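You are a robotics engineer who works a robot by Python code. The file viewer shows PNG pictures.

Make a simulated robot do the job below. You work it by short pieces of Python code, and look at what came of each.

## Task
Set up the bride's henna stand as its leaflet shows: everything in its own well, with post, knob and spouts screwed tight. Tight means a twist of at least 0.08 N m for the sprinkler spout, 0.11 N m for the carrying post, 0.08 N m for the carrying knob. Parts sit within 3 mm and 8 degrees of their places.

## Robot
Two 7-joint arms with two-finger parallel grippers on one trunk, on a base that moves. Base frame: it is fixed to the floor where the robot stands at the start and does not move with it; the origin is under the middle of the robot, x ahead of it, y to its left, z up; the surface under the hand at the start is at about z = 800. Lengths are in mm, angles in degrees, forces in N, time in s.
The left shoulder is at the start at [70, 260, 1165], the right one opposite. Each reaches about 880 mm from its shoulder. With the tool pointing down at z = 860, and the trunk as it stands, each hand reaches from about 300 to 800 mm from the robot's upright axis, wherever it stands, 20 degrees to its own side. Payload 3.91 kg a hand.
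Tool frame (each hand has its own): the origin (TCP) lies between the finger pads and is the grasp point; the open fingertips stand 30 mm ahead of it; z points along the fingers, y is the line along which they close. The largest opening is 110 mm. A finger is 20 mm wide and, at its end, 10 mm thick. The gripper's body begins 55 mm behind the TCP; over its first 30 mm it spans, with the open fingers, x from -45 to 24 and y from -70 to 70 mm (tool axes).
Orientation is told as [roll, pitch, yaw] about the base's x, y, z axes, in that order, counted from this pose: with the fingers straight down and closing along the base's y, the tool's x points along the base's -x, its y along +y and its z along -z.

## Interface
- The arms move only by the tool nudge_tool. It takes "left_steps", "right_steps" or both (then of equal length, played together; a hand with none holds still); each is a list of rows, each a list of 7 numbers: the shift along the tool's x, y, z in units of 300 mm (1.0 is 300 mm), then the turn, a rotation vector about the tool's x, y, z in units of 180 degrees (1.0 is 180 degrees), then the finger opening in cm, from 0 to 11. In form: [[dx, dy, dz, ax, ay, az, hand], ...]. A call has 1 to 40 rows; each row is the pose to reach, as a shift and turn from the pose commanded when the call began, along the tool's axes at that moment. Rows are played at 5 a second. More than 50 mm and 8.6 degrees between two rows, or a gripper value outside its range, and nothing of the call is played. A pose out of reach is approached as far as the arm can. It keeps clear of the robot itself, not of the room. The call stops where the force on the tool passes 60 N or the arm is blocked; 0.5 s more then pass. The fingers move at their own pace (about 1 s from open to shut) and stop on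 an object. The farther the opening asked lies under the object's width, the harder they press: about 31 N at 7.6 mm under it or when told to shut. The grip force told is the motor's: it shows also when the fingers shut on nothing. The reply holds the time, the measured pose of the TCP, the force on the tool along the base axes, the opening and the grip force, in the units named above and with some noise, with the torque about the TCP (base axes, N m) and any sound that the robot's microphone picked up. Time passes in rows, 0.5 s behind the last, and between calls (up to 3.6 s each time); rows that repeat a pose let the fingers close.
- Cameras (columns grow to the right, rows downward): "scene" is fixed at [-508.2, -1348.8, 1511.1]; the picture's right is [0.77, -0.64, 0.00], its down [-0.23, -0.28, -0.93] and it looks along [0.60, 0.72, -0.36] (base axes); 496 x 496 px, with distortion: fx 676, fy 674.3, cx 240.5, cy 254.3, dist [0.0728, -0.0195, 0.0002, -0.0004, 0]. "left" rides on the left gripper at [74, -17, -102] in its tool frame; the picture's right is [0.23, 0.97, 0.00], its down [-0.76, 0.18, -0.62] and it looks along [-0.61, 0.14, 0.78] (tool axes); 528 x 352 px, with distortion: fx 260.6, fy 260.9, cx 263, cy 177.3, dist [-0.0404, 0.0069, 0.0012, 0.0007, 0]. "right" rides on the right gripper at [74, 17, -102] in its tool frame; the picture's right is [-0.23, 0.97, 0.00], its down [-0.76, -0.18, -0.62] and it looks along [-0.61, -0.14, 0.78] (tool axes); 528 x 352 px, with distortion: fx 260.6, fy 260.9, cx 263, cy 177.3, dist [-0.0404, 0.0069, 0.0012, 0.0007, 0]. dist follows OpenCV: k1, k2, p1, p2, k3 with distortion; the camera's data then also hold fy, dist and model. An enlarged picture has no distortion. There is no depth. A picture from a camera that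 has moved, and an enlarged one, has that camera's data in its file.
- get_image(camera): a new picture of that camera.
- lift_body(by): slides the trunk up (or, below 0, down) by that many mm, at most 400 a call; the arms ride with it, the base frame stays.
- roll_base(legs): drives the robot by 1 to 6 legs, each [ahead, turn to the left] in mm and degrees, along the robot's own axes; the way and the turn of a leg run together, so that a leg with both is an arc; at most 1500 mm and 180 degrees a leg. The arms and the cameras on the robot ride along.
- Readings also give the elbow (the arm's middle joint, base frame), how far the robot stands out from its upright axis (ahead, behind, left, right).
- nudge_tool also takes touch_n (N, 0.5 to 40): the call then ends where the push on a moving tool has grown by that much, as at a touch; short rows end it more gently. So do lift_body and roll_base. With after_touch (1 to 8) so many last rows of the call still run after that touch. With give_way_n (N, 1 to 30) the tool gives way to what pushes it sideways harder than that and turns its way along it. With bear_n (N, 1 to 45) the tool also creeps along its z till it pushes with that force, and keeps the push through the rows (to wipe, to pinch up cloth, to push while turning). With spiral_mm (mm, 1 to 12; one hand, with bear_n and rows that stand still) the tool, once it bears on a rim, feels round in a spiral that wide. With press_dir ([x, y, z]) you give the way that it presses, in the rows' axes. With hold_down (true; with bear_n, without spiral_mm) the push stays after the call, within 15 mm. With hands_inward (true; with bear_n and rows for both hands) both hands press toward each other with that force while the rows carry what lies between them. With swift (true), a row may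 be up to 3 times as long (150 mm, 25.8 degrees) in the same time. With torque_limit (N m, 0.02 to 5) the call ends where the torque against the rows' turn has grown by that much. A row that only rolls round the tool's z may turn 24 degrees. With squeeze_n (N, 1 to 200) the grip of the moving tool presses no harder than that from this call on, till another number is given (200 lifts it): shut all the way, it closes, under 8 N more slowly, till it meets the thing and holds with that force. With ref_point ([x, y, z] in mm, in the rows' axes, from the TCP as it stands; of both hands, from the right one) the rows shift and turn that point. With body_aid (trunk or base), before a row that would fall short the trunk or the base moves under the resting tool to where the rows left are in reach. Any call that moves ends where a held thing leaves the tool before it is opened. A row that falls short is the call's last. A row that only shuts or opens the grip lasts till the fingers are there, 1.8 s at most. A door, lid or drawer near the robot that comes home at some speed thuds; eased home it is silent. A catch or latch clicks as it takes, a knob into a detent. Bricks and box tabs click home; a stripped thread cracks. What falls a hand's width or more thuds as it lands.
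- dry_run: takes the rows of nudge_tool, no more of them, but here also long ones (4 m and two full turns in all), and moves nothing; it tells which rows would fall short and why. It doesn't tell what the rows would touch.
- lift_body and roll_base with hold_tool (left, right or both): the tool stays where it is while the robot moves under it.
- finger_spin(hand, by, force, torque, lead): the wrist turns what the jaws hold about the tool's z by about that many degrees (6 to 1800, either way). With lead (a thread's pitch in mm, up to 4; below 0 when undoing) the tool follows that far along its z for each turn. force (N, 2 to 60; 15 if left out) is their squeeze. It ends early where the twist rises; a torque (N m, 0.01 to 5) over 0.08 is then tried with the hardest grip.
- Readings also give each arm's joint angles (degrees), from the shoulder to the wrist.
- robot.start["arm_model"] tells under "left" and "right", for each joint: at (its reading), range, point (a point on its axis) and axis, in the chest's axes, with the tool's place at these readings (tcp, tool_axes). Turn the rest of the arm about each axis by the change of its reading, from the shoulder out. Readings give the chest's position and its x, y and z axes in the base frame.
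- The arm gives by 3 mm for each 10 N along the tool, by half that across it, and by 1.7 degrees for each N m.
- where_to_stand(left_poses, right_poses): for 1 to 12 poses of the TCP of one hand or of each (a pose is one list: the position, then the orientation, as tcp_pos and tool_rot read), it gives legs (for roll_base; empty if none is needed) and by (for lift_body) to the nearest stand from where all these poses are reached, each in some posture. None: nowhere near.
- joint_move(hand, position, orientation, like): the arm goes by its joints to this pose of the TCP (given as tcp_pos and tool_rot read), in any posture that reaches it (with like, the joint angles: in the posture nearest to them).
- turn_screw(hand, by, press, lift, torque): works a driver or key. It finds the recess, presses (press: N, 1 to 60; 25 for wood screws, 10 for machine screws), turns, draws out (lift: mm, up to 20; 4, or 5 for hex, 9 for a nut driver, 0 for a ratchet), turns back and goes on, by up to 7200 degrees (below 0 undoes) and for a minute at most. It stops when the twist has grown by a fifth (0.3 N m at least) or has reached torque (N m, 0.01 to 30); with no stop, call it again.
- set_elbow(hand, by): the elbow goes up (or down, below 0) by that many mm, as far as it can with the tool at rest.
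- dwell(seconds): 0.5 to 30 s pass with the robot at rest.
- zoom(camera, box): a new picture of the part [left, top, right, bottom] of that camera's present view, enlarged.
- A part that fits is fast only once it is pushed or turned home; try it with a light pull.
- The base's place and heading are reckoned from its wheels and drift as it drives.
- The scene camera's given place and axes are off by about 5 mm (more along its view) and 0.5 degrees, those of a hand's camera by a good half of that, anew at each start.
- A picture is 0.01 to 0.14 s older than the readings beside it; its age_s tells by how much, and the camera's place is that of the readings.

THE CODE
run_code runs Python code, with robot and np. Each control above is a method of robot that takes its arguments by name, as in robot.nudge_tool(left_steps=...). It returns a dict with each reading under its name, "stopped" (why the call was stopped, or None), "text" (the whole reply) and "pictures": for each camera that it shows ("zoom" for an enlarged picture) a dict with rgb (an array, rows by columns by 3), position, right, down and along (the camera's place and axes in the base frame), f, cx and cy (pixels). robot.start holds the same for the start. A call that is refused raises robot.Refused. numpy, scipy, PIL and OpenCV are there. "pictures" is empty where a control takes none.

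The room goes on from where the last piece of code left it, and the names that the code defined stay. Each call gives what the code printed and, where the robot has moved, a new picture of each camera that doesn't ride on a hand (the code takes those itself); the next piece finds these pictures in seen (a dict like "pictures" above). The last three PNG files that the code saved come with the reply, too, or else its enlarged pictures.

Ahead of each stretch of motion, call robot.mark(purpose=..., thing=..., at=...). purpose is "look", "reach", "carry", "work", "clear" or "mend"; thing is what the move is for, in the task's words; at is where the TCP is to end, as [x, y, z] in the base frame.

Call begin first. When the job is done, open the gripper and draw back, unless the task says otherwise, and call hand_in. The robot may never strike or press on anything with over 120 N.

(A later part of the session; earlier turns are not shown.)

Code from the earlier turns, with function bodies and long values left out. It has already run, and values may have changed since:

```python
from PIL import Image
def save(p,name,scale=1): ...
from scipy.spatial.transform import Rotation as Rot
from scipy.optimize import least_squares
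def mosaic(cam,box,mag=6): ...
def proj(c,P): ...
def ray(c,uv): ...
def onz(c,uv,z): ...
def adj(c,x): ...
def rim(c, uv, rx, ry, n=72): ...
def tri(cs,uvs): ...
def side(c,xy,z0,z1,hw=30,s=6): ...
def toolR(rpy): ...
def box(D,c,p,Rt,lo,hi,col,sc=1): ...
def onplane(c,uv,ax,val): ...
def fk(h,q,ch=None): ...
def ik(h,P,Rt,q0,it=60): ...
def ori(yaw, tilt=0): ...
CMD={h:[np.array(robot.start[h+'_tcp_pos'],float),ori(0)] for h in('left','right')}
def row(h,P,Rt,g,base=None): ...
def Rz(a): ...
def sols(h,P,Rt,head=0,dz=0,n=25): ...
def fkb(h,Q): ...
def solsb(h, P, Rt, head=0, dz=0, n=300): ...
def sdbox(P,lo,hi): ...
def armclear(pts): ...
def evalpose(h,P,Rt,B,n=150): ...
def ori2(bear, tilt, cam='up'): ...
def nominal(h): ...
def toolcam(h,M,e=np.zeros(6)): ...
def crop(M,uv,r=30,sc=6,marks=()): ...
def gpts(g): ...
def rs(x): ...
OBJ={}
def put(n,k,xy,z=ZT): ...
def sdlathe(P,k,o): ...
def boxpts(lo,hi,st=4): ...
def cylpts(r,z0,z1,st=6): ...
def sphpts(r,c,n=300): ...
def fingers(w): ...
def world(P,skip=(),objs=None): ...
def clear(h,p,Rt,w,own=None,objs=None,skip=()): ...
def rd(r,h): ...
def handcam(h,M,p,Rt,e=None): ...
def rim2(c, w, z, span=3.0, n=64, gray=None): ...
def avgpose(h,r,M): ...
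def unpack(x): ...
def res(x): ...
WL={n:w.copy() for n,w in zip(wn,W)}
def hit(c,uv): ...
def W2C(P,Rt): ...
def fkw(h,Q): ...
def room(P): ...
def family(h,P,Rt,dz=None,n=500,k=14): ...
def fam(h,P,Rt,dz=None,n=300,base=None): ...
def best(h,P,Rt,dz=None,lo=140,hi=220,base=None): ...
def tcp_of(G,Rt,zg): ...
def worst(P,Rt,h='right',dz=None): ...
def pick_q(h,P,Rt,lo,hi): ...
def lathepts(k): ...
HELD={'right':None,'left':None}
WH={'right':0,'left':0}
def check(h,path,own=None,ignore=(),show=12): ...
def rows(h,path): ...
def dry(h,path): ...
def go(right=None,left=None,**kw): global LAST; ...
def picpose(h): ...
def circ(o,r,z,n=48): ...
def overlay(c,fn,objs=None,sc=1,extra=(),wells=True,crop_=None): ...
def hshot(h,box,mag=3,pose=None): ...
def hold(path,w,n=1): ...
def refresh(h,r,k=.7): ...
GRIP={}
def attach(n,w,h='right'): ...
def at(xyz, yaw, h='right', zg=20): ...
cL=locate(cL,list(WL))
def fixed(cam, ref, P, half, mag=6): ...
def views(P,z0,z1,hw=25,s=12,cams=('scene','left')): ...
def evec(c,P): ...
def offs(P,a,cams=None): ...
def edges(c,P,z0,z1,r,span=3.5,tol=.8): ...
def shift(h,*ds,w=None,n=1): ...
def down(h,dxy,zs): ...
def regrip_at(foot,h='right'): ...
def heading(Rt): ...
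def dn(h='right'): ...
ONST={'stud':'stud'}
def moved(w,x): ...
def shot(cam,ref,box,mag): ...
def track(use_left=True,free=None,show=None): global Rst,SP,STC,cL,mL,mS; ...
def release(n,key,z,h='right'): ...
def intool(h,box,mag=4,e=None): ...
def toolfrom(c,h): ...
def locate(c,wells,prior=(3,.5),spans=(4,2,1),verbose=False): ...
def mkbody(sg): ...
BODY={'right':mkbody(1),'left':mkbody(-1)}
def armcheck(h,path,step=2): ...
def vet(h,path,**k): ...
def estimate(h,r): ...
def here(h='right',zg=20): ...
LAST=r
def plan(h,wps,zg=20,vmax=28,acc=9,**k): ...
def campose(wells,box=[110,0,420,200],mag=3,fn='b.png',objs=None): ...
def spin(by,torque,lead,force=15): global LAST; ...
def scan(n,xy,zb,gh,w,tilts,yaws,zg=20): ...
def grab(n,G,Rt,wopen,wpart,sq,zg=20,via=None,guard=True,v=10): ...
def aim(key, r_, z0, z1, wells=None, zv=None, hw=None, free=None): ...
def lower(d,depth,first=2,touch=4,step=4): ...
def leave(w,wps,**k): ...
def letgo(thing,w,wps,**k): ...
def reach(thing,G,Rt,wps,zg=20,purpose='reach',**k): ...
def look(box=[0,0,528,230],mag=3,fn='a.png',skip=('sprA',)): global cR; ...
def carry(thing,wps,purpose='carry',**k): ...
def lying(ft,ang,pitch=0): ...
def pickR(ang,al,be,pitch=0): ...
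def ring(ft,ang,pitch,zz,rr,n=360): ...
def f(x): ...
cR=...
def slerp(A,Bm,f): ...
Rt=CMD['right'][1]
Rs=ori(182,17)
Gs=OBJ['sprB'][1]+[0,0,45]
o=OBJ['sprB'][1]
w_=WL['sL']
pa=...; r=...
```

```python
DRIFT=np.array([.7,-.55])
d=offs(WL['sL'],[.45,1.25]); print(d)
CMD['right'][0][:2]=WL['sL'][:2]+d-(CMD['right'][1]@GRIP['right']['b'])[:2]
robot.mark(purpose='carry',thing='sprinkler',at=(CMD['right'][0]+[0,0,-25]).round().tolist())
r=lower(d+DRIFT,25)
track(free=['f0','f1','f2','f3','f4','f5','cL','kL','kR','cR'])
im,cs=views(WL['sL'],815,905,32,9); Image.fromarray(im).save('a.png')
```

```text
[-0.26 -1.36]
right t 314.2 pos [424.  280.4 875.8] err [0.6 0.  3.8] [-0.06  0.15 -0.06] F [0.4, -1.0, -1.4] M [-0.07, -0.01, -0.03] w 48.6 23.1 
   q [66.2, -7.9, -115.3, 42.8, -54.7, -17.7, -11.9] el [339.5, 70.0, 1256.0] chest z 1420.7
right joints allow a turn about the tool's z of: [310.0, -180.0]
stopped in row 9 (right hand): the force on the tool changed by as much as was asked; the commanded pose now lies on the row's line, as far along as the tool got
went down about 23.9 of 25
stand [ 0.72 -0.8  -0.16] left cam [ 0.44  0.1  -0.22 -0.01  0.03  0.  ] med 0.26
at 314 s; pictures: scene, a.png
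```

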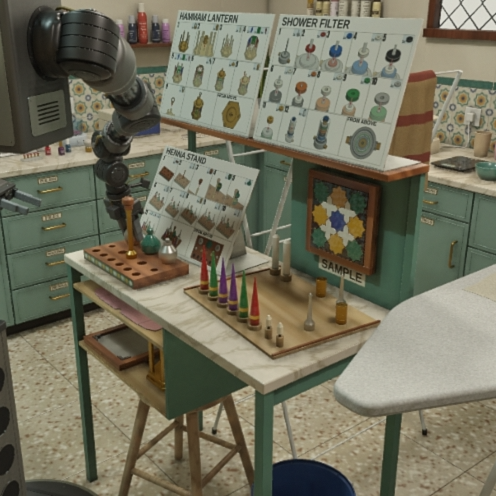

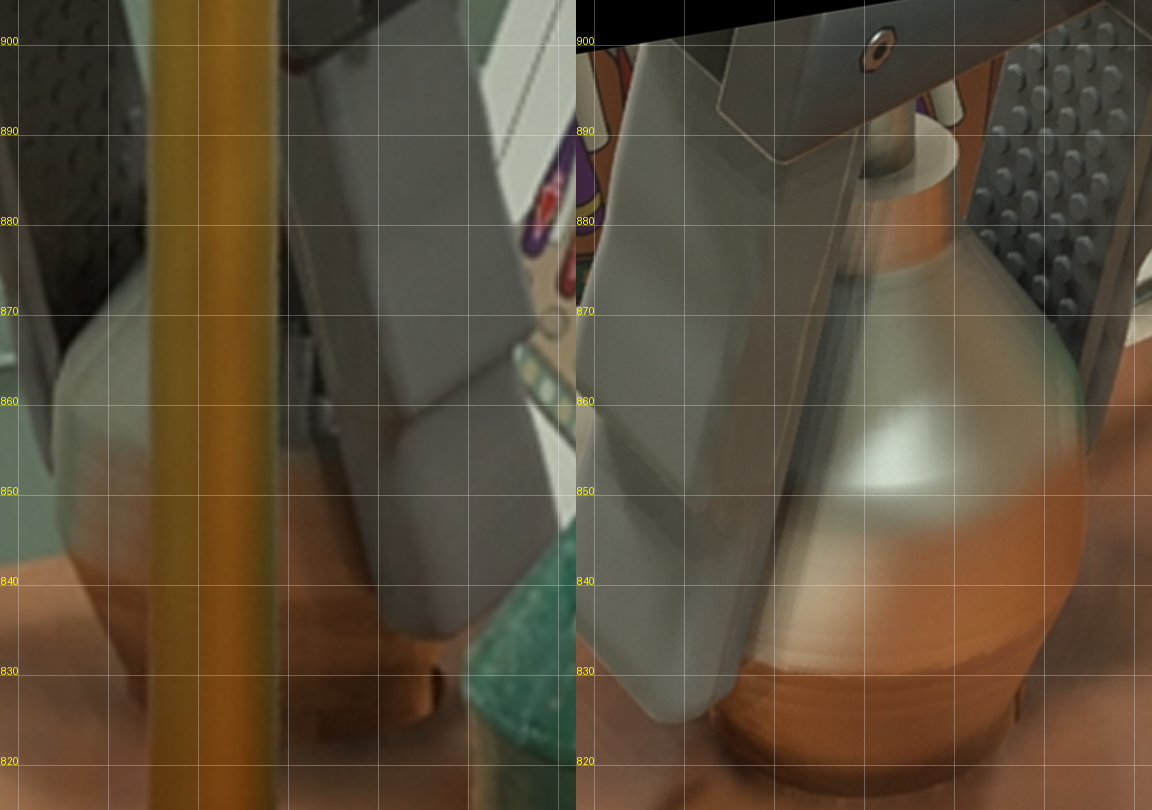

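```python
release('sprB','sL',810.7); Rt=CMD['right'][1]
CMD['right'][0][:2]-=DRIFT
letgo('sprinkler',66,[(here()+[0,6,40],Rt,66,20,14),(here()+[8,8,105],Rt,66,0,22)])
from scipy.spatial import cKDTree
def sweep(xy,ztcp,yaws,w=36):
    return np.vstack([np.vstack([BODY['right'],fingers(w)])@ori(y).T+[xy[0],xy[1],ztcp] for y in yaws])
for key,n,bs in (('sL','sprB',(150,165,180)),('sR','sprA',(172,180,190))):
    sw=sweep(WL[key],888+26+5,range(0,360,10)); T=cKDTree(sw); print(key,'sweep',{k:round(float(v)) for k,v in world(sw,(n,)).items() if v<40})
    for b_ in bs:
        for t in (68,74):
            Rt=ori(b_,t); p=tcp_of([WL[key][0],WL[key][1],855],Rt,18); pts=np.vstack([BODY['left'],fingers(66)])@Rt.T+p
            print('  ',b_,t,clear('left',p,Rt,66,n),'to right hand',round(T.query(pts)[0].min()),'| 255:',worst(p,Rt,'left',255),'| 205:',worst(p,Rt,'left',205) if key=='sR' else '')
```

```text
10 rows; fing-sprB 4.9@2 | body-knob 14.2@2
right t 316.8 pos [431.8 286.5 982.6] err [ 1.1 -2.4  1.6] [ 0.05  0.07 -0.03] F [-0.1, -0.4, 0.1] M [-0.03, 0.01, 0.0] w 66.0 0.0 
   q [77.0, -2.6, -107.7, 60.0, -67.7, -19.8, -3.1] el [383.0, 56.1, 1330.7] chest z 1420.8
right joints allow a turn about the tool's z of: [350.0, -190.0]
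sL sweep {'post': 36, 'knob': 13}
   150 68 (10.4, 'stand') to right hand 4 | 255: 50:3/84 70:1/84 90:27/84 110:28/84 130:12/84 150:8/84 190:7/84 | 205: 
   150 74 (1.7, 'stand') to right hand 17 | 255: 30:9/64 50:9/64 70:7/64 90:3/64 110:23/64 130:19/64 150:13/64 170:11/64 190:8/64 | 205: 
   165 68 (10.4, 'stand') to right hand 4 | 255: 70:15/85 90:28/85 110:29/85 130:29/85 150:15/85 170:11/85 190:12/85 | 205: 
   165 74 (1.7, 'stand') to right hand 17 | 255: 90:23/66 110:26/66 130:26/66 150:15/66 170:14/66 190:11/66 | 205: 
   180 68 (10.4, 'stand') to right hand 4 | 255: 70:11/86 90:25/86 110:26/86 130:26/86 150:25/86 170:10/86 190:8/86 | 205: 
   180 74 (1.7, 'stand') to right hand 17 | 255: 70:0/68 90:19/68 110:23/68 130:23/68 150:23/68 170:12/68 190:9/68 | 205: 
sR sweep {'post': 37, 'knob': 14}
   172 68 (10.4, 'stand') to right hand 4 | 255: 90:7/86 110:9/86 130:10/86 150:10/86 170:10/86 190:2/86 | 205: 70:5/86 90:12/86 110:15/86 130:16/86 150:16/86 170:12/86 190:4/86
   172 74 (1.7, 'stand') to right hand 17 | 255: 110:4/68 130:5/68 150:7/68 170:7/68 190:2/68 | 205: 90:10/68 110:13/68 130:15/68 150:15/68 170:13/68 190:4/68
   180 68 (10.4, 'stand') to right hand 4 | 255: 90:3/86 110:5/86 130:6/86 150:6/86 170:5/86 190:4/86 | 205: 70:1/86 90:8/86 110:11/86 130:12/86 150:12/86 170:11/86 190:0/86
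   180 74 (1.7, 'stand') to right hand 17 | 255: 110:0/68 130:0/68 190:1/68 | 205: 90:6/68 110:9/68 130:10/68 150:10/68 170:10/68 190:-1/68
   190 68 (10.4, 'stand') to right hand 4 | 255: none | 205: 90:3/86 110:5/86 130:6/86 150:6/86 170:5/86 190:3/86
   190 74 (1.7, 'stand') to right hand 17 | 255: none | 205: 90:1/67 110:2/67 130:3/67 150:3/67 170:3/67 190:1/67
at 317 s; pictures: scene
```

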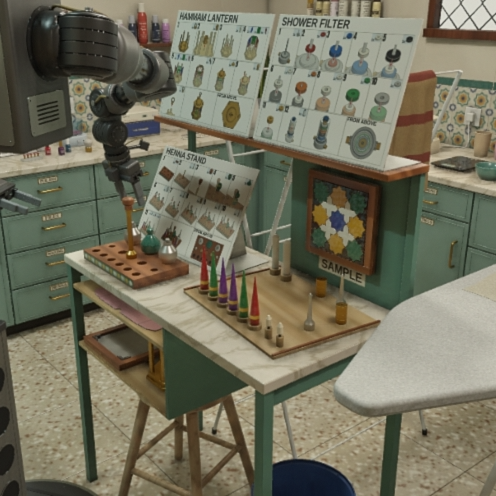

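```python
refresh('right',LAST,.5); CMD['left']=estimate('left',LAST); 
pl_,Rl_=toolfrom(cL,'left'); print('left by camera',pl_,'by reading',CMD['left'][0],Rot.from_matrix(Rl_@CMD['left'][1].T).as_rotvec(degrees=True))
CMD['left'][0]=pl_.copy(); PARK=[CMD['left'][0].copy(),CMD['left'][1].copy()]; cL_park=dict(cL)
Rv=ori(190,0); Gp=OBJ['sp1'][1]+[0,0,15.5]
pr=plan('right',[([445,150,1000],ori(190,12),66,60),([460,-200,1000],ori(190,3),42,80),(Gp+[-4,25,150],Rv,42,40),(Gp+[0,0,100],Rv,42,15,18),(Gp+[0,0,50],Rv,42,0,14)],vmax=33); vet('right',pr)
RH=ori(155,72); GH=np.r_[WL['sL'][:2]+[-.9,.6],860]
pl=plan('left',[(GH-120*RH[:,2]+[0,0,15],RH,70,40),(GH-55*RH[:,2],RH,70,0,16)],zg=18); pl=[(CMD['left'][0],CMD['left'][1],70)]*8+pl; check('left',pl); dry('left',pl)
```

```text
left by camera [178.03 426.76 965.43] by reading [177.38 424.35 966.16] [-0.16  0.05 -0.05]
30 rows; fing-sp1 16.5@29 | body-shelf 22.9@17
arm (joint margin/room): 0:20/101 2:23/131 4:22/110 6:24/93 8:23/85 10:24/88 12:23/101 14:22/94 16:25/85 18:27/74 20:30/63 22:33/54 24:40/45 26:42/42 28:43/43 29:43/43
dry: every row is in reach
23 rows; body-stand 26.6@22
dry: every row is in reach
at 317 s; pictures: scene
```

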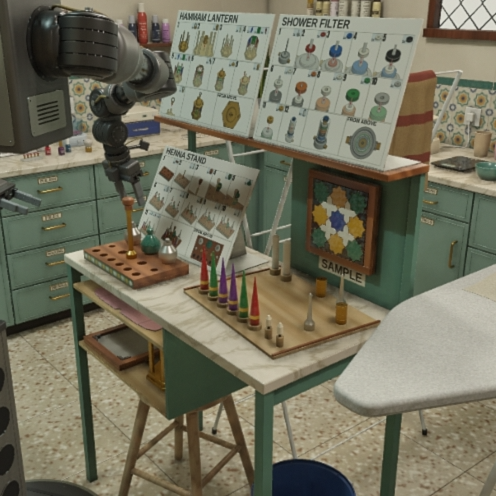

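```python
Rv=ori(200,0)
pr=plan('right',[([440,150,1000],ori(195,12),66,60),([445,-200,995],ori(203,5),42,80),(Gp+[-14,22,135],Rv,42,35),(Gp+[0,0,95],Rv,42,15,18),(Gp+[0,0,50],Rv,42,0,14)],vmax=33); o=check('right',pr)
print(robot.dry_run(right_steps=rows('right',pr),left_steps=rows('left',pl+[pl[-1]]*(len(pr)-len(pl))))['text'])
robot.mark(purpose='reach',thing='sprinkler spout',at=tcp_of(Gp,Rv,20).round().tolist())
r=go(right=pr,left=pl); refresh('right',r,.5)
look(skip=())
M=intool('left',[130,0,450,200],3); c=handcam('left',M,*CMD['left']); c=locate(c,['cL','kL','f5','f4','f3','f2','kR']); overlay(c,'b.png',objs=list(ONST)); pl_,Rl_=toolfrom(c,'left'); print('left by camera',pl_,pl_-CMD['left'][0])
```

```text
30 rows; fing-sp1 16.5@29
every row is in reach
right t 323.4 pos [ 481.  -392.8  891.4] err [ 1.1 -0.2 -1.1] [ 0.06  0.13 -0.  ] F [0.0, 0.5, 0.1] M [-0.01, 0.0, -0.01] w 41.6 0.1 
   q [64.2, 78.3, -124.3, 83.0, -30.4, 1.1, -70.2] el [369.3, -439.6, 1359.3] chest z 1419.1
left t 323.4 pos [366.8 308.6 884.9] err [ 1.  -2.3  2.3] [-0.25 -0.1  -0.27] F [-0.3, 0.9, 0.4] M [-0.01, 0.0, 0.0] w 70.0 0.0 
   q [34.5, 17.3, -80.2, 60.6, 4.6, 13.6, -137.7] el [-48.6, 443.3, 1115.5] chest z 1419.1
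left joints allow a turn about the tool's z of: [80.0, -300.0]
right joints allow a turn about the tool's z of: [250.0, -100.0]
left by camera [365.76 310.57 885.06] [-0.08 -0.32  2.5 ]
at 323 s; pictures: scene, a.png, b.png
```

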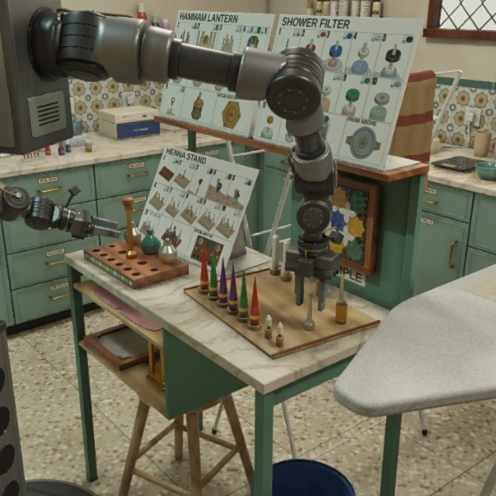

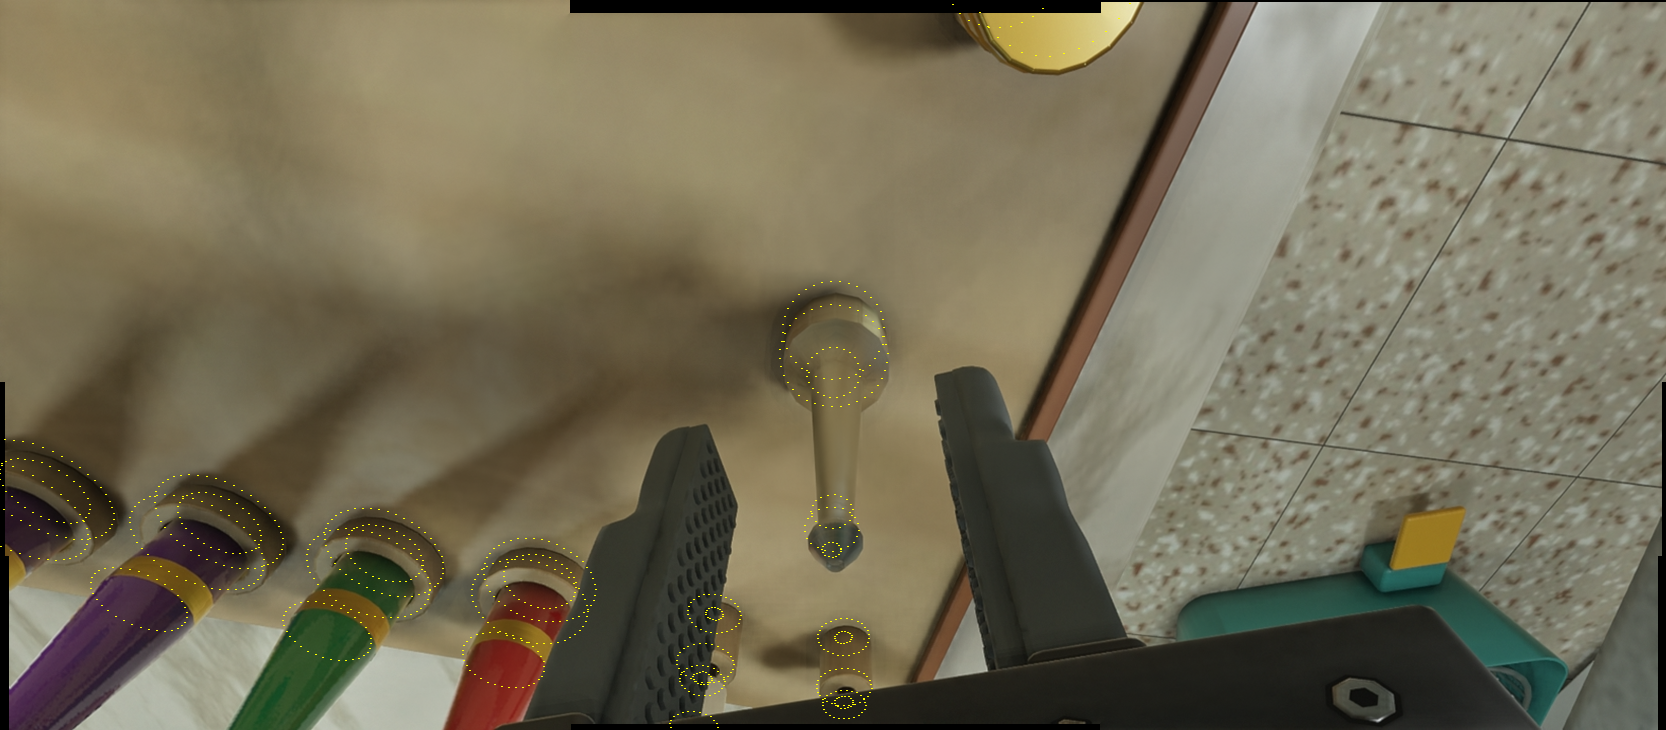

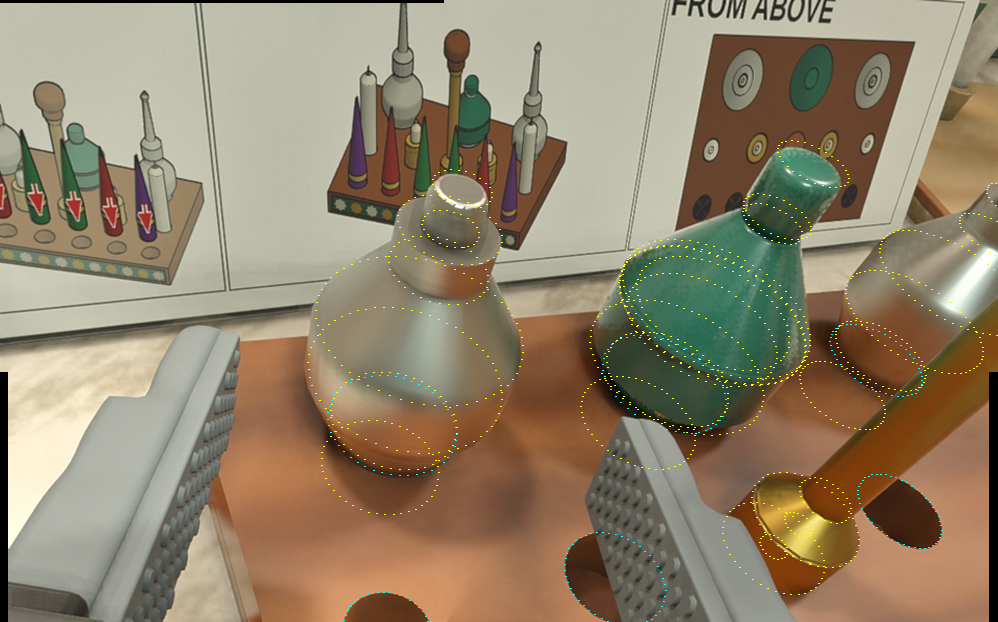

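```python
Image.fromarray(np.hstack([crop(cR,(835,345),70,5),crop(cR,(835,548),70,5)])).save('a.png')
def fixby(c,items,prior=(4,4,1)):
    # items: (centre xyz, radius, pixel) -> shift of the hand that puts the pixels on those circles
    def f(x):
        c2=adj(c,np.r_[x,0,0,0]); o=list(x/np.array(prior))
        for P,rr,uv in items:
            if rr==0: o+=list((proj(c2,np.array(P,float))-uv)/1.)
            else: q=proj(c2,circ(P,rr,P[2],2000)); o.append(np.linalg.norm(q-uv,axis=1).min())
        return np.array(o)
    so=least_squares(f,np.zeros(3),diff_step=None,x_scale=1,method='trf',jac='3-point'); print('hand is off by',so.x,'res',so.fun[3:].round(1)); return so.x
o=OBJ['sp1'][1]
x=fixby(cR,[([o[0],o[1],894.3],0,(835.5,566)),([o[0],o[1],807],12.3,(835,293)),([o[0],o[1],822],12.3,(835,319))])
overlay(adj(cR,np.r_[x,0,0,0]),'b.png',wells=False)
```

```text
hand is off by [ 2.29  0.96 -1.19] res [-0.  -0.5  1.2  0.7]
at 323 s; pictures: a.png, b.png
```

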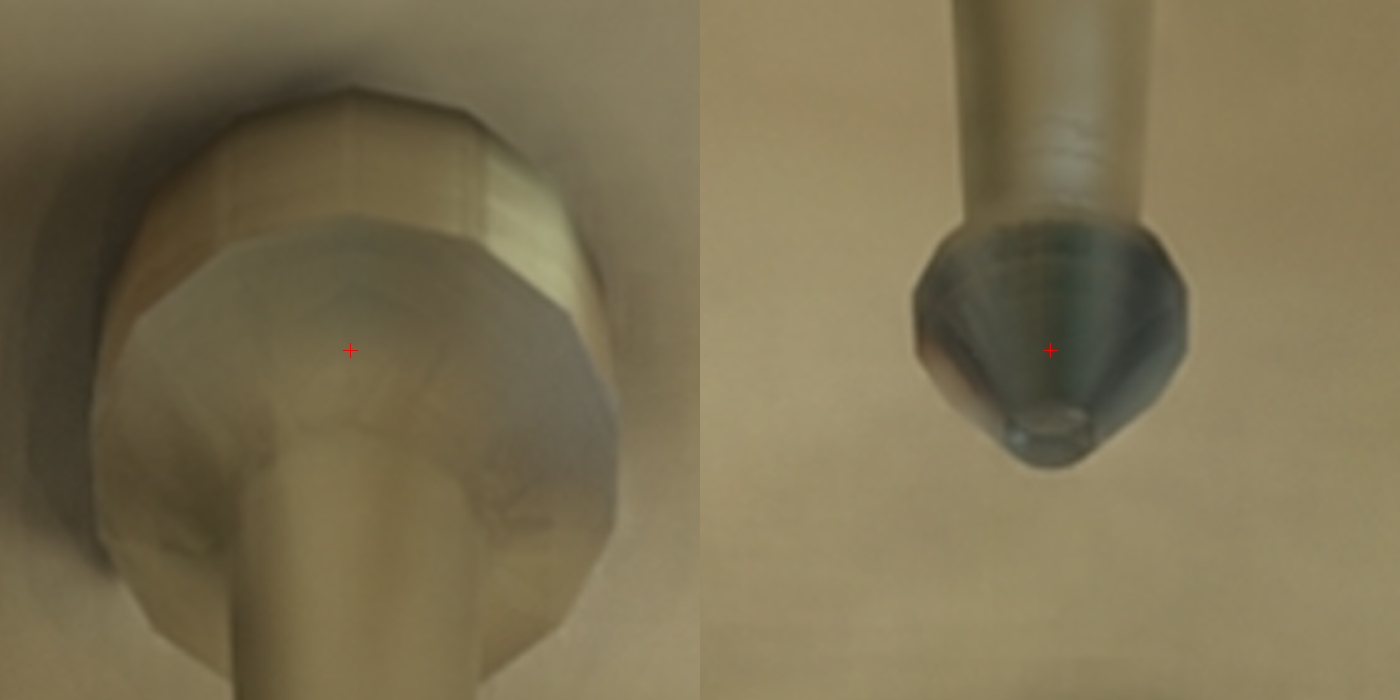

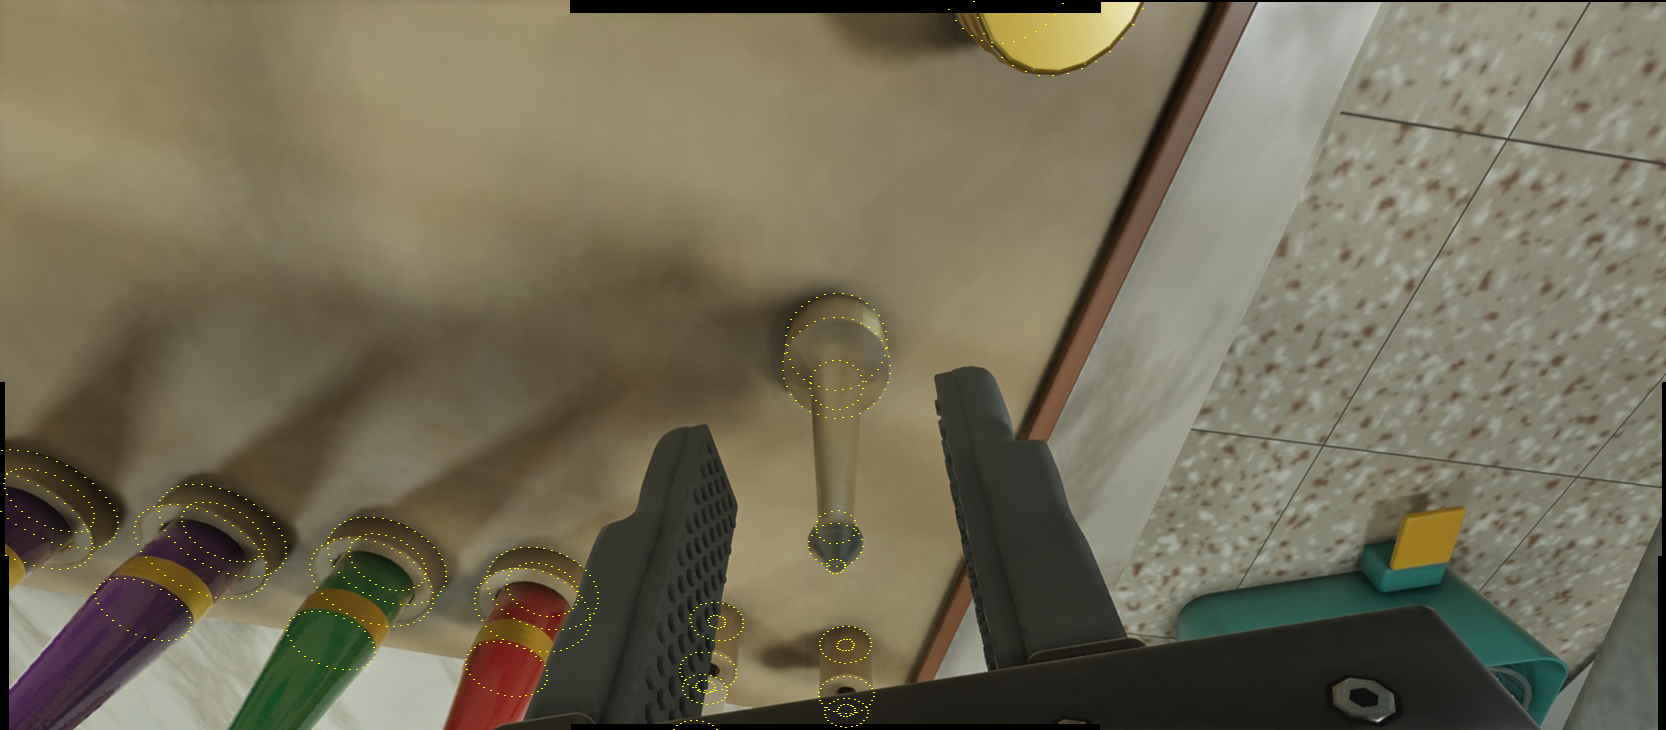

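```python
CMD['right'][0]=CMD['right'][0]+x; CMD['left'][0]=pl_.copy(); GH=np.r_[WL['sL'][:2]+[-.6,.5],860]
pr=plan('right',[(Gp+[0,0,25],Rv,42,10,10),(Gp,Rv,42,0,10)]); pl=plan('left',[(GH-30*RH[:,2],RH,70,15,10),(GH,RH,70,0,10)],zg=18)
check('right',pr); check('left',pl)
robot.mark(purpose='reach',thing='sprinkler spout',at=pr[-1][0].round().tolist())
r=go(right=pr,left=pl,touch_n=8)
if not r['stopped']:
    r=go(right=shift('right',[0,0,0],w=0),left=shift('left',[0,0,0],w=0),squeeze_n=22); attach('sp1',24); WH['left']=49
    look([110,0,420,215],4,skip=())
    M=intool('left',[130,0,450,200],3); c=handcam('left',M,*CMD['left']); overlay(c,'b.png',objs=list(ONST))
```

```text
6 rows; body-sp1 3.0@5 | fing-tray 5.5@5 | fing-sp1 8.5@4 | fing-table 11.5@5
7 rows; body-stand 9.6@6 | fing-sprB 10.3@6 | fing-stand 17.9@6 | fing-lid 19.0@6 | fing-bowl 19.5@6
right t 326.1 pos [ 477.6 -396.5  842.8] err [-2.3 -3.9  0.3] [ 0.06  0.13 -0.  ] F [0.3, -0.4, 0.9] M [-0.05, -0.01, -0.02] w 41.6 0.1 
   q [55.4, 71.9, -124.6, 75.0, -22.0, 4.0, -67.8] el [383.7, -418.6, 1324.9] chest z 1419.1
left t 326.1 pos [412.5 285.9 863.5] err [-1.  -2.8 -2.1] [-0.25 -0.1  -0.27] F [-0.4, -0.2, -0.9] M [0.01, 0.0, 0.03] w 70.0 0.1 
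   q [36.4, 5.3, -80.1, 40.7, 4.5, 21.3, -137.4] el [8.1, 384.4, 1118.7] chest z 1419.1
left joints allow a turn about the tool's z of: [100.0, -360.0]
right joints allow a turn about the tool's z of: [250.0, -110.0]
right t 327.6 pos [ 479.3 -394.1  843. ] err [-0.6 -1.5  0.5] [-0.12 -0.26  0.2 ] F [0.1, -0.8, 0.2] M [0.0, -0.01, 0.0] w 24.0 20.2 
   q [55.2, 72.0, -124.5, 75.2, -21.6, 3.3, -67.7] el [383.7, -418.6, 1324.9] chest z 1419.1
left t 327.6 pos [411.8 286.5 862.8] err [-1.7 -2.2 -2.8] [-0.06 -0.19 -0.  ] F [0.8, 3.3, 0.5] M [0.05, 0.0, 0.02] w 48.9 18.4 
   q [36.3, 5.3, -80.1, 40.8, 4.7, 21.1, -137.6] el [8.0, 385.8, 1114.9] chest z 1419.1
left joints allow a turn about the tool's z of: [100.0, -360.0]
right joints allow a turn about the tool's z of: [250.0, -110.0]
foot in tool [ 0.   0.  35.5]
at 328 s; pictures: scene, a.png, b.png
```

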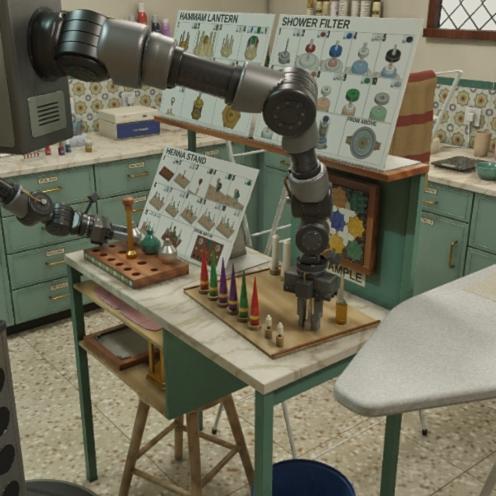

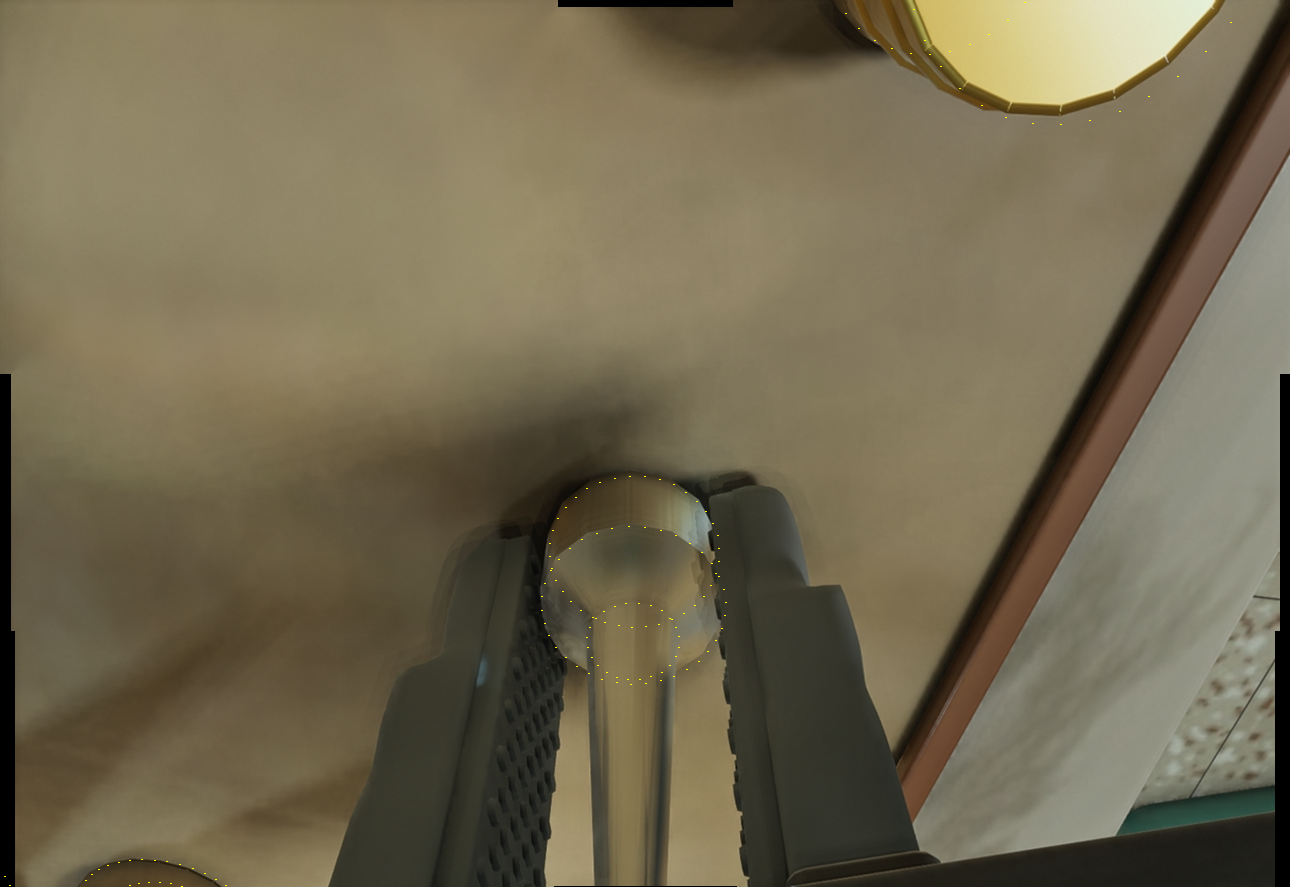

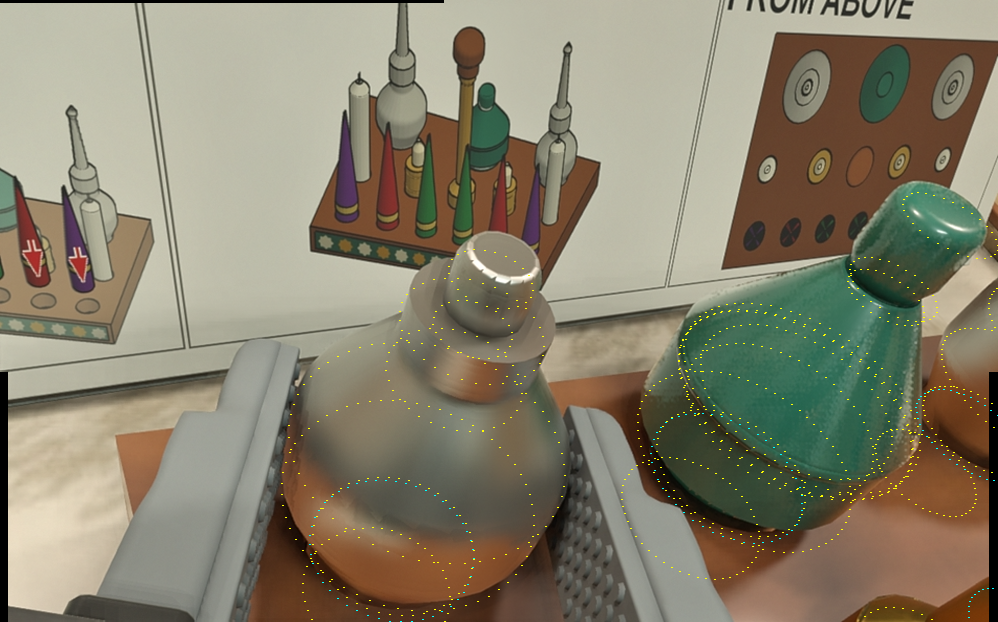

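```python
o=OBJ['sp1'][1]; w_=np.r_[WL['sL'][:2]+[-.6,.3]]
r=carry('sprinkler spout',[(*at(o+[0,3,40],200),0,20,16),(*at([462,-300,935],205),0,60),(*at([450,-40,975],208),0,70),(*at([445,250,975],210),0,45),(*at([w_[0],w_[1],940],210),0,20,18),(*at([w_[0],w_[1],904],210),0,0,10)],vmax=33)
def lview():
    M=intool('left',[200,0,400,130],5); return handcam('left',M,*CMD['left'])
if r:
    track(use_left=False,free=['f0','f1','f2','cR','kR','f3'])
    im,cs=views(WL['sL'],870,940,22,14,('scene',)); Image.fromarray(im).save('a.png')
    c=lview(); save(c,'c.png')
    M=intool('right',[170,0,360,170],5); cR=handcam('right',M,*CMD['right']); overlay(cR,'b.png',objs=['sprB'])
```

```text
32 rows; load-tray 7.5@0 | load-sprB 8.6@31 | fing-tray 13.0@0 | fing-sprB 13.0@31 | load-table 13.5@0 | fing-table 19.0@0 | body-otherhand 22.6@31
arm (joint margin/room): 0:44/51 3:44/44 6:34/52 9:27/67 12:25/77 15:24/86 18:20/87 21:24/92 24:24/93 27:18/69 30:15/60 31:16/61
right t 334.5 pos [427.8 278.4 941.8] err [-1.3 -2.8  2.3] [ 0.09  0.05 -0.1 ] F [-0.6, 0.0, -0.9] M [0.0, 0.0, -0.03] w 24.0 20.1 
   q [74.5, -6.9, -114.4, 40.1, -63.5, 6.4, -35.1] el [361.0, 75.2, 1308.4] chest z 1419.9
right joints allow a turn about the tool's z of: [340.0, -160.0]
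stand [ 0.73 -0.78 -0.17] left cam [0. 0. 0. 0. 0. 0.] med 0.18
at 335 s; pictures: scene, a.png, c.png, b.png
```

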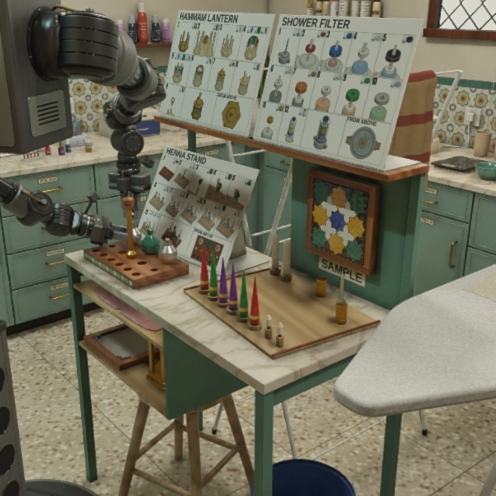

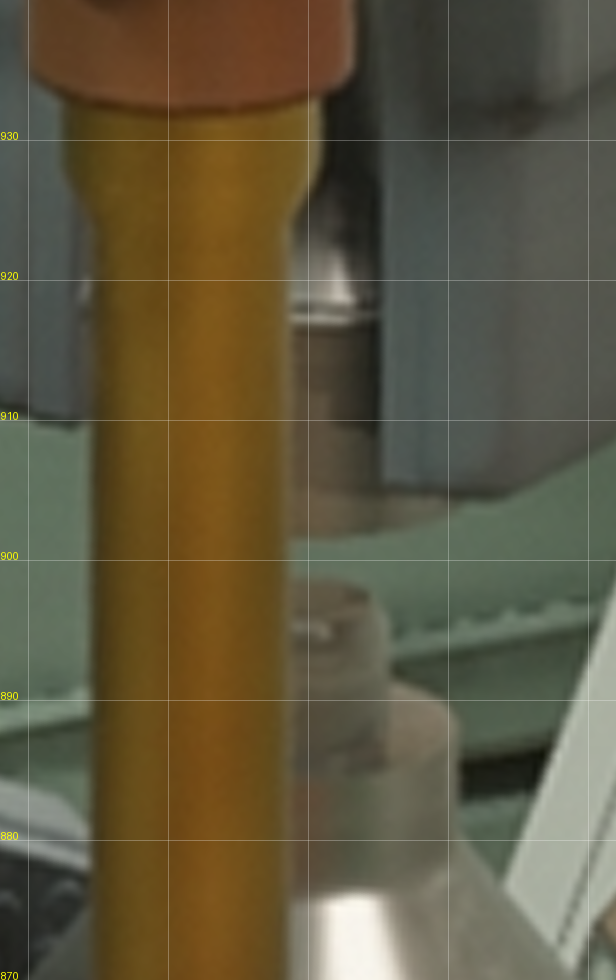

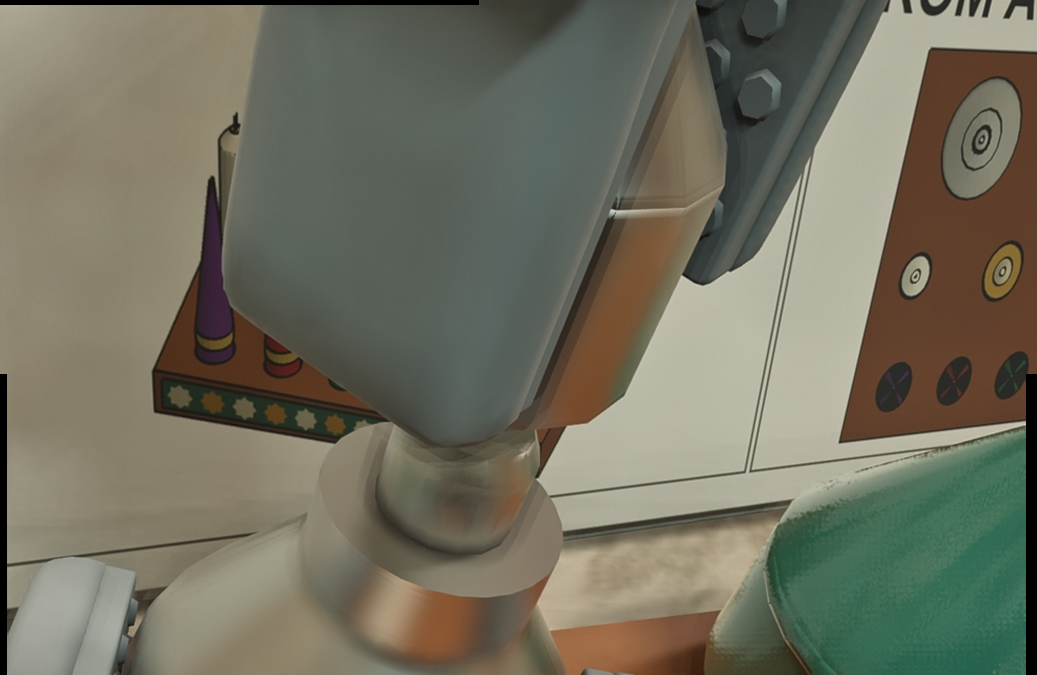

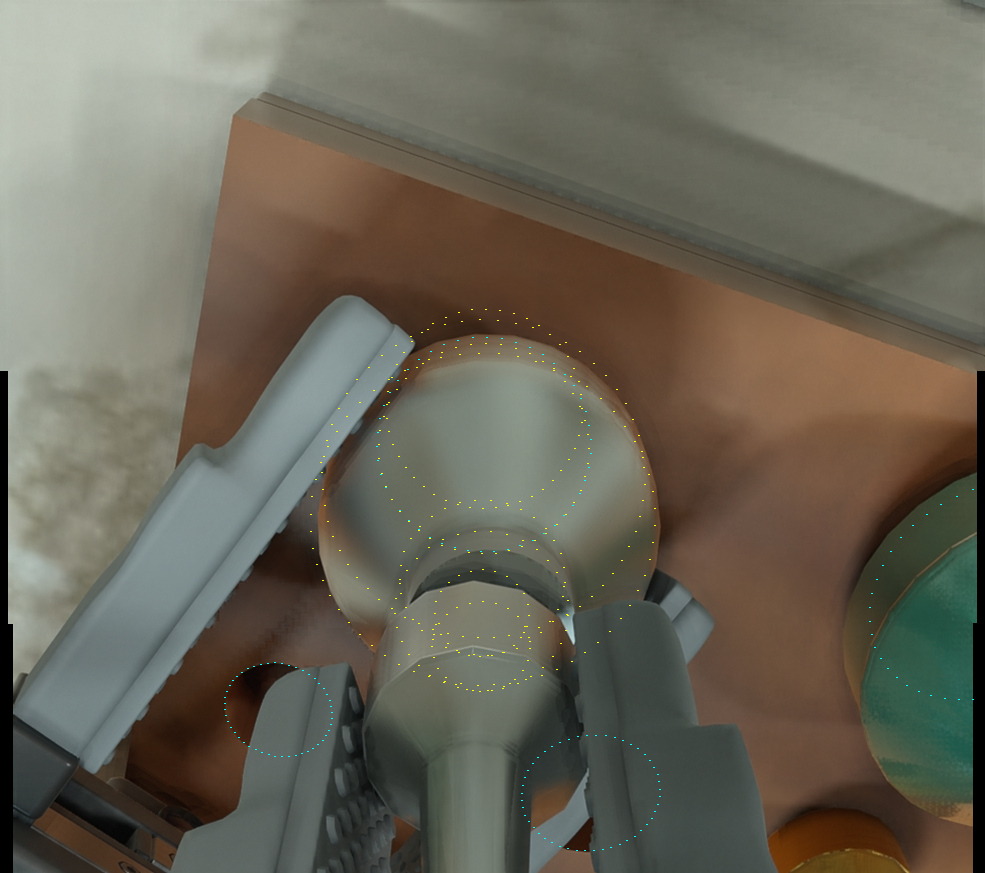

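```python
CMD['right'][0][2]=905.6+35.5; cR=handcam('right',M,*CMD['right']); p=CMD['right'][0]
Image.fromarray(crop(cR,(488,590),120,4)).save('b.png')
cl=lview(); im=side(cl,WL['sL'],870,930,22,16); Image.fromarray(im).save('a.png'); print('e left',evec(cl,WL['sL']),'tcp',p)
```

```text
e left [-0.6 -0.8] tcp [428.43 280.72 941.1 ]
at 335 s; pictures: b.png, a.png
```

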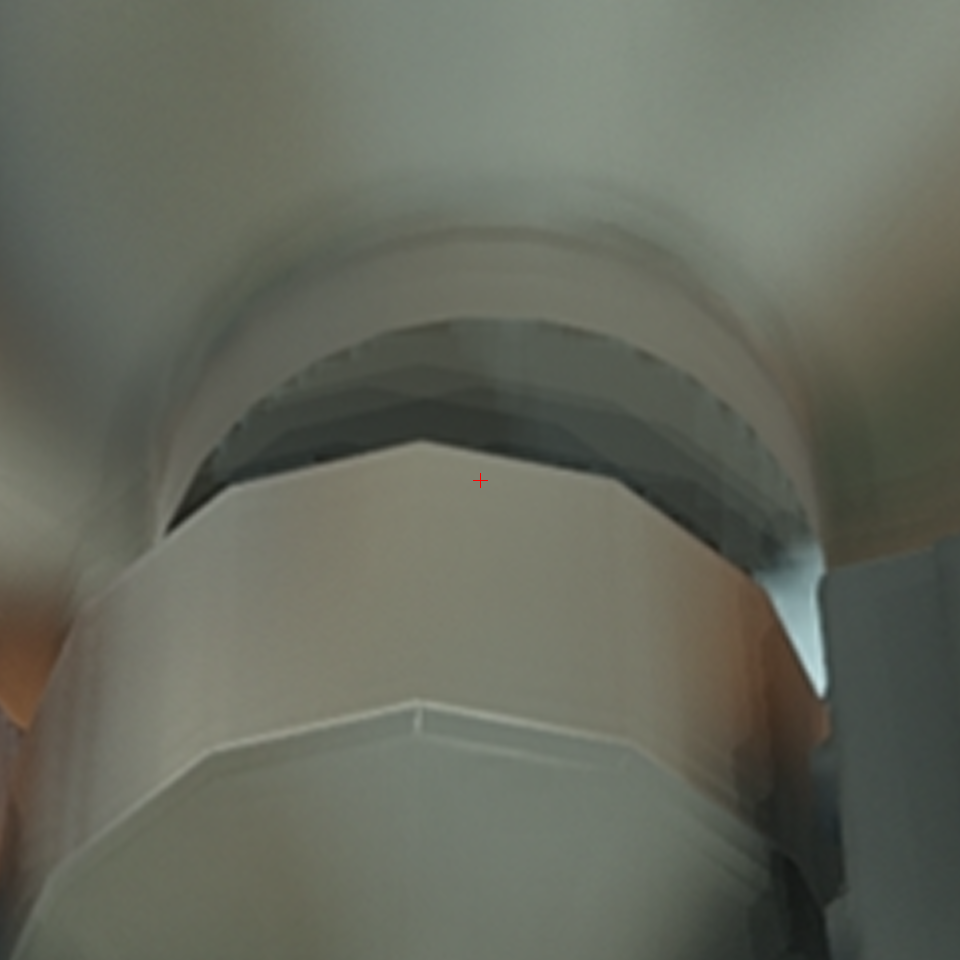

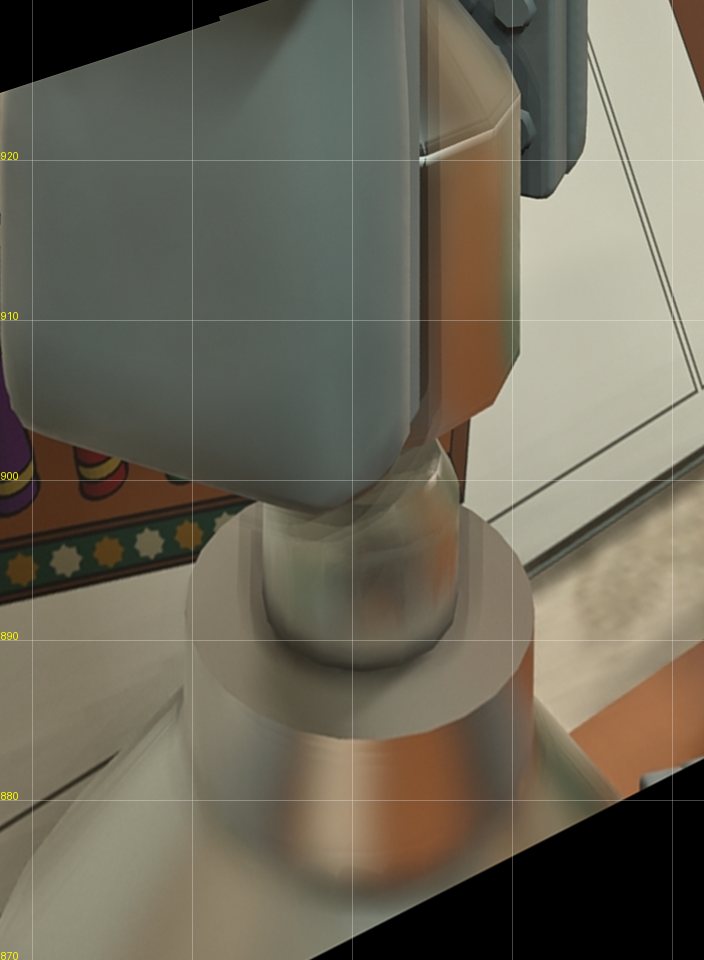

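```python
def centre(c,pts,z,rr):
    q=onz(c,np.array(pts,float),z)[:,:2]; so=least_squares(lambda x:np.linalg.norm(q-x,axis=1)-rr,CMD['right'][0][:2]); return so.x,so.fun.round(2)
def uncrop(P,uv,r_,sc): return [(uv[0]+(x/sc-r_),uv[1]+(y/sc-r_)) for x,y in P]
cn=centre(cR,uncrop([(165,528),(240,420),(350,350),(500,317),(640,350),(750,425),(810,525)],(488,590),120,4),888.0,10.9)
cs_=centre(cR,uncrop([(422,440),(230,488),(615,479),(80,610),(763,590)],(488,590),120,4),905.6,12.5)
print(cn,cs_,cs_[0]-cn[0],(cs_[0]-cn[0])@evec(cl,WL['sL']))
```

```text
(array([427.46, 279.05]), array([ 0.15, -0.02, -0.13,  0.02, -0.01,  0.09,  0.02])) (array([429.17, 281.34]), array([ 0.08, -0.03,  0.04, -0.06, -0.1 ])) [1.71 2.28] -2.8554940859630813
at 335 s; pictures: none, as the robot has not moved
```

```python
import inspect
robot.mark(purpose='carry',thing='sprinkler spout',at=[427,279,926])
r=lower(np.array([1.5,2.0]),17,step=3)
print(CMD['right'][0])
im,cs=views(WL['sL'],870,930,25,12,cams=('scene',))
Image.fromarray(im).save('a.png')
M=intool('right',[130,60,400,290],4); save(M,'b.png') if False else Image.fromarray(M['rgb']).save('b.png')
```

```text
right t 336.6 pos [426.8 277.9 928.5] err [-0.1 -0.8  7.4] [ 0.05  0.01 -0.08] F [0.3, -0.5, 0.7] M [-0.03, -0.05, -0.04] w 24.0 20.2 
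   q [73.0, -7.8, -115.3, 37.7, -62.4, 6.9, -36.0] el [350.7, 76.7, 1298.7] chest z 1419.8
right joints allow a turn about the tool's z of: [340.0, -160.0]
stopped in row 8 (right hand): the force on the tool changed by as much as was asked; the commanded pose now lies on the row's line, as far along as the tool got
went down about 12.1 of 17
[426.93 278.72 929.01]
at 337 s; pictures: scene, a.png, b.png
```

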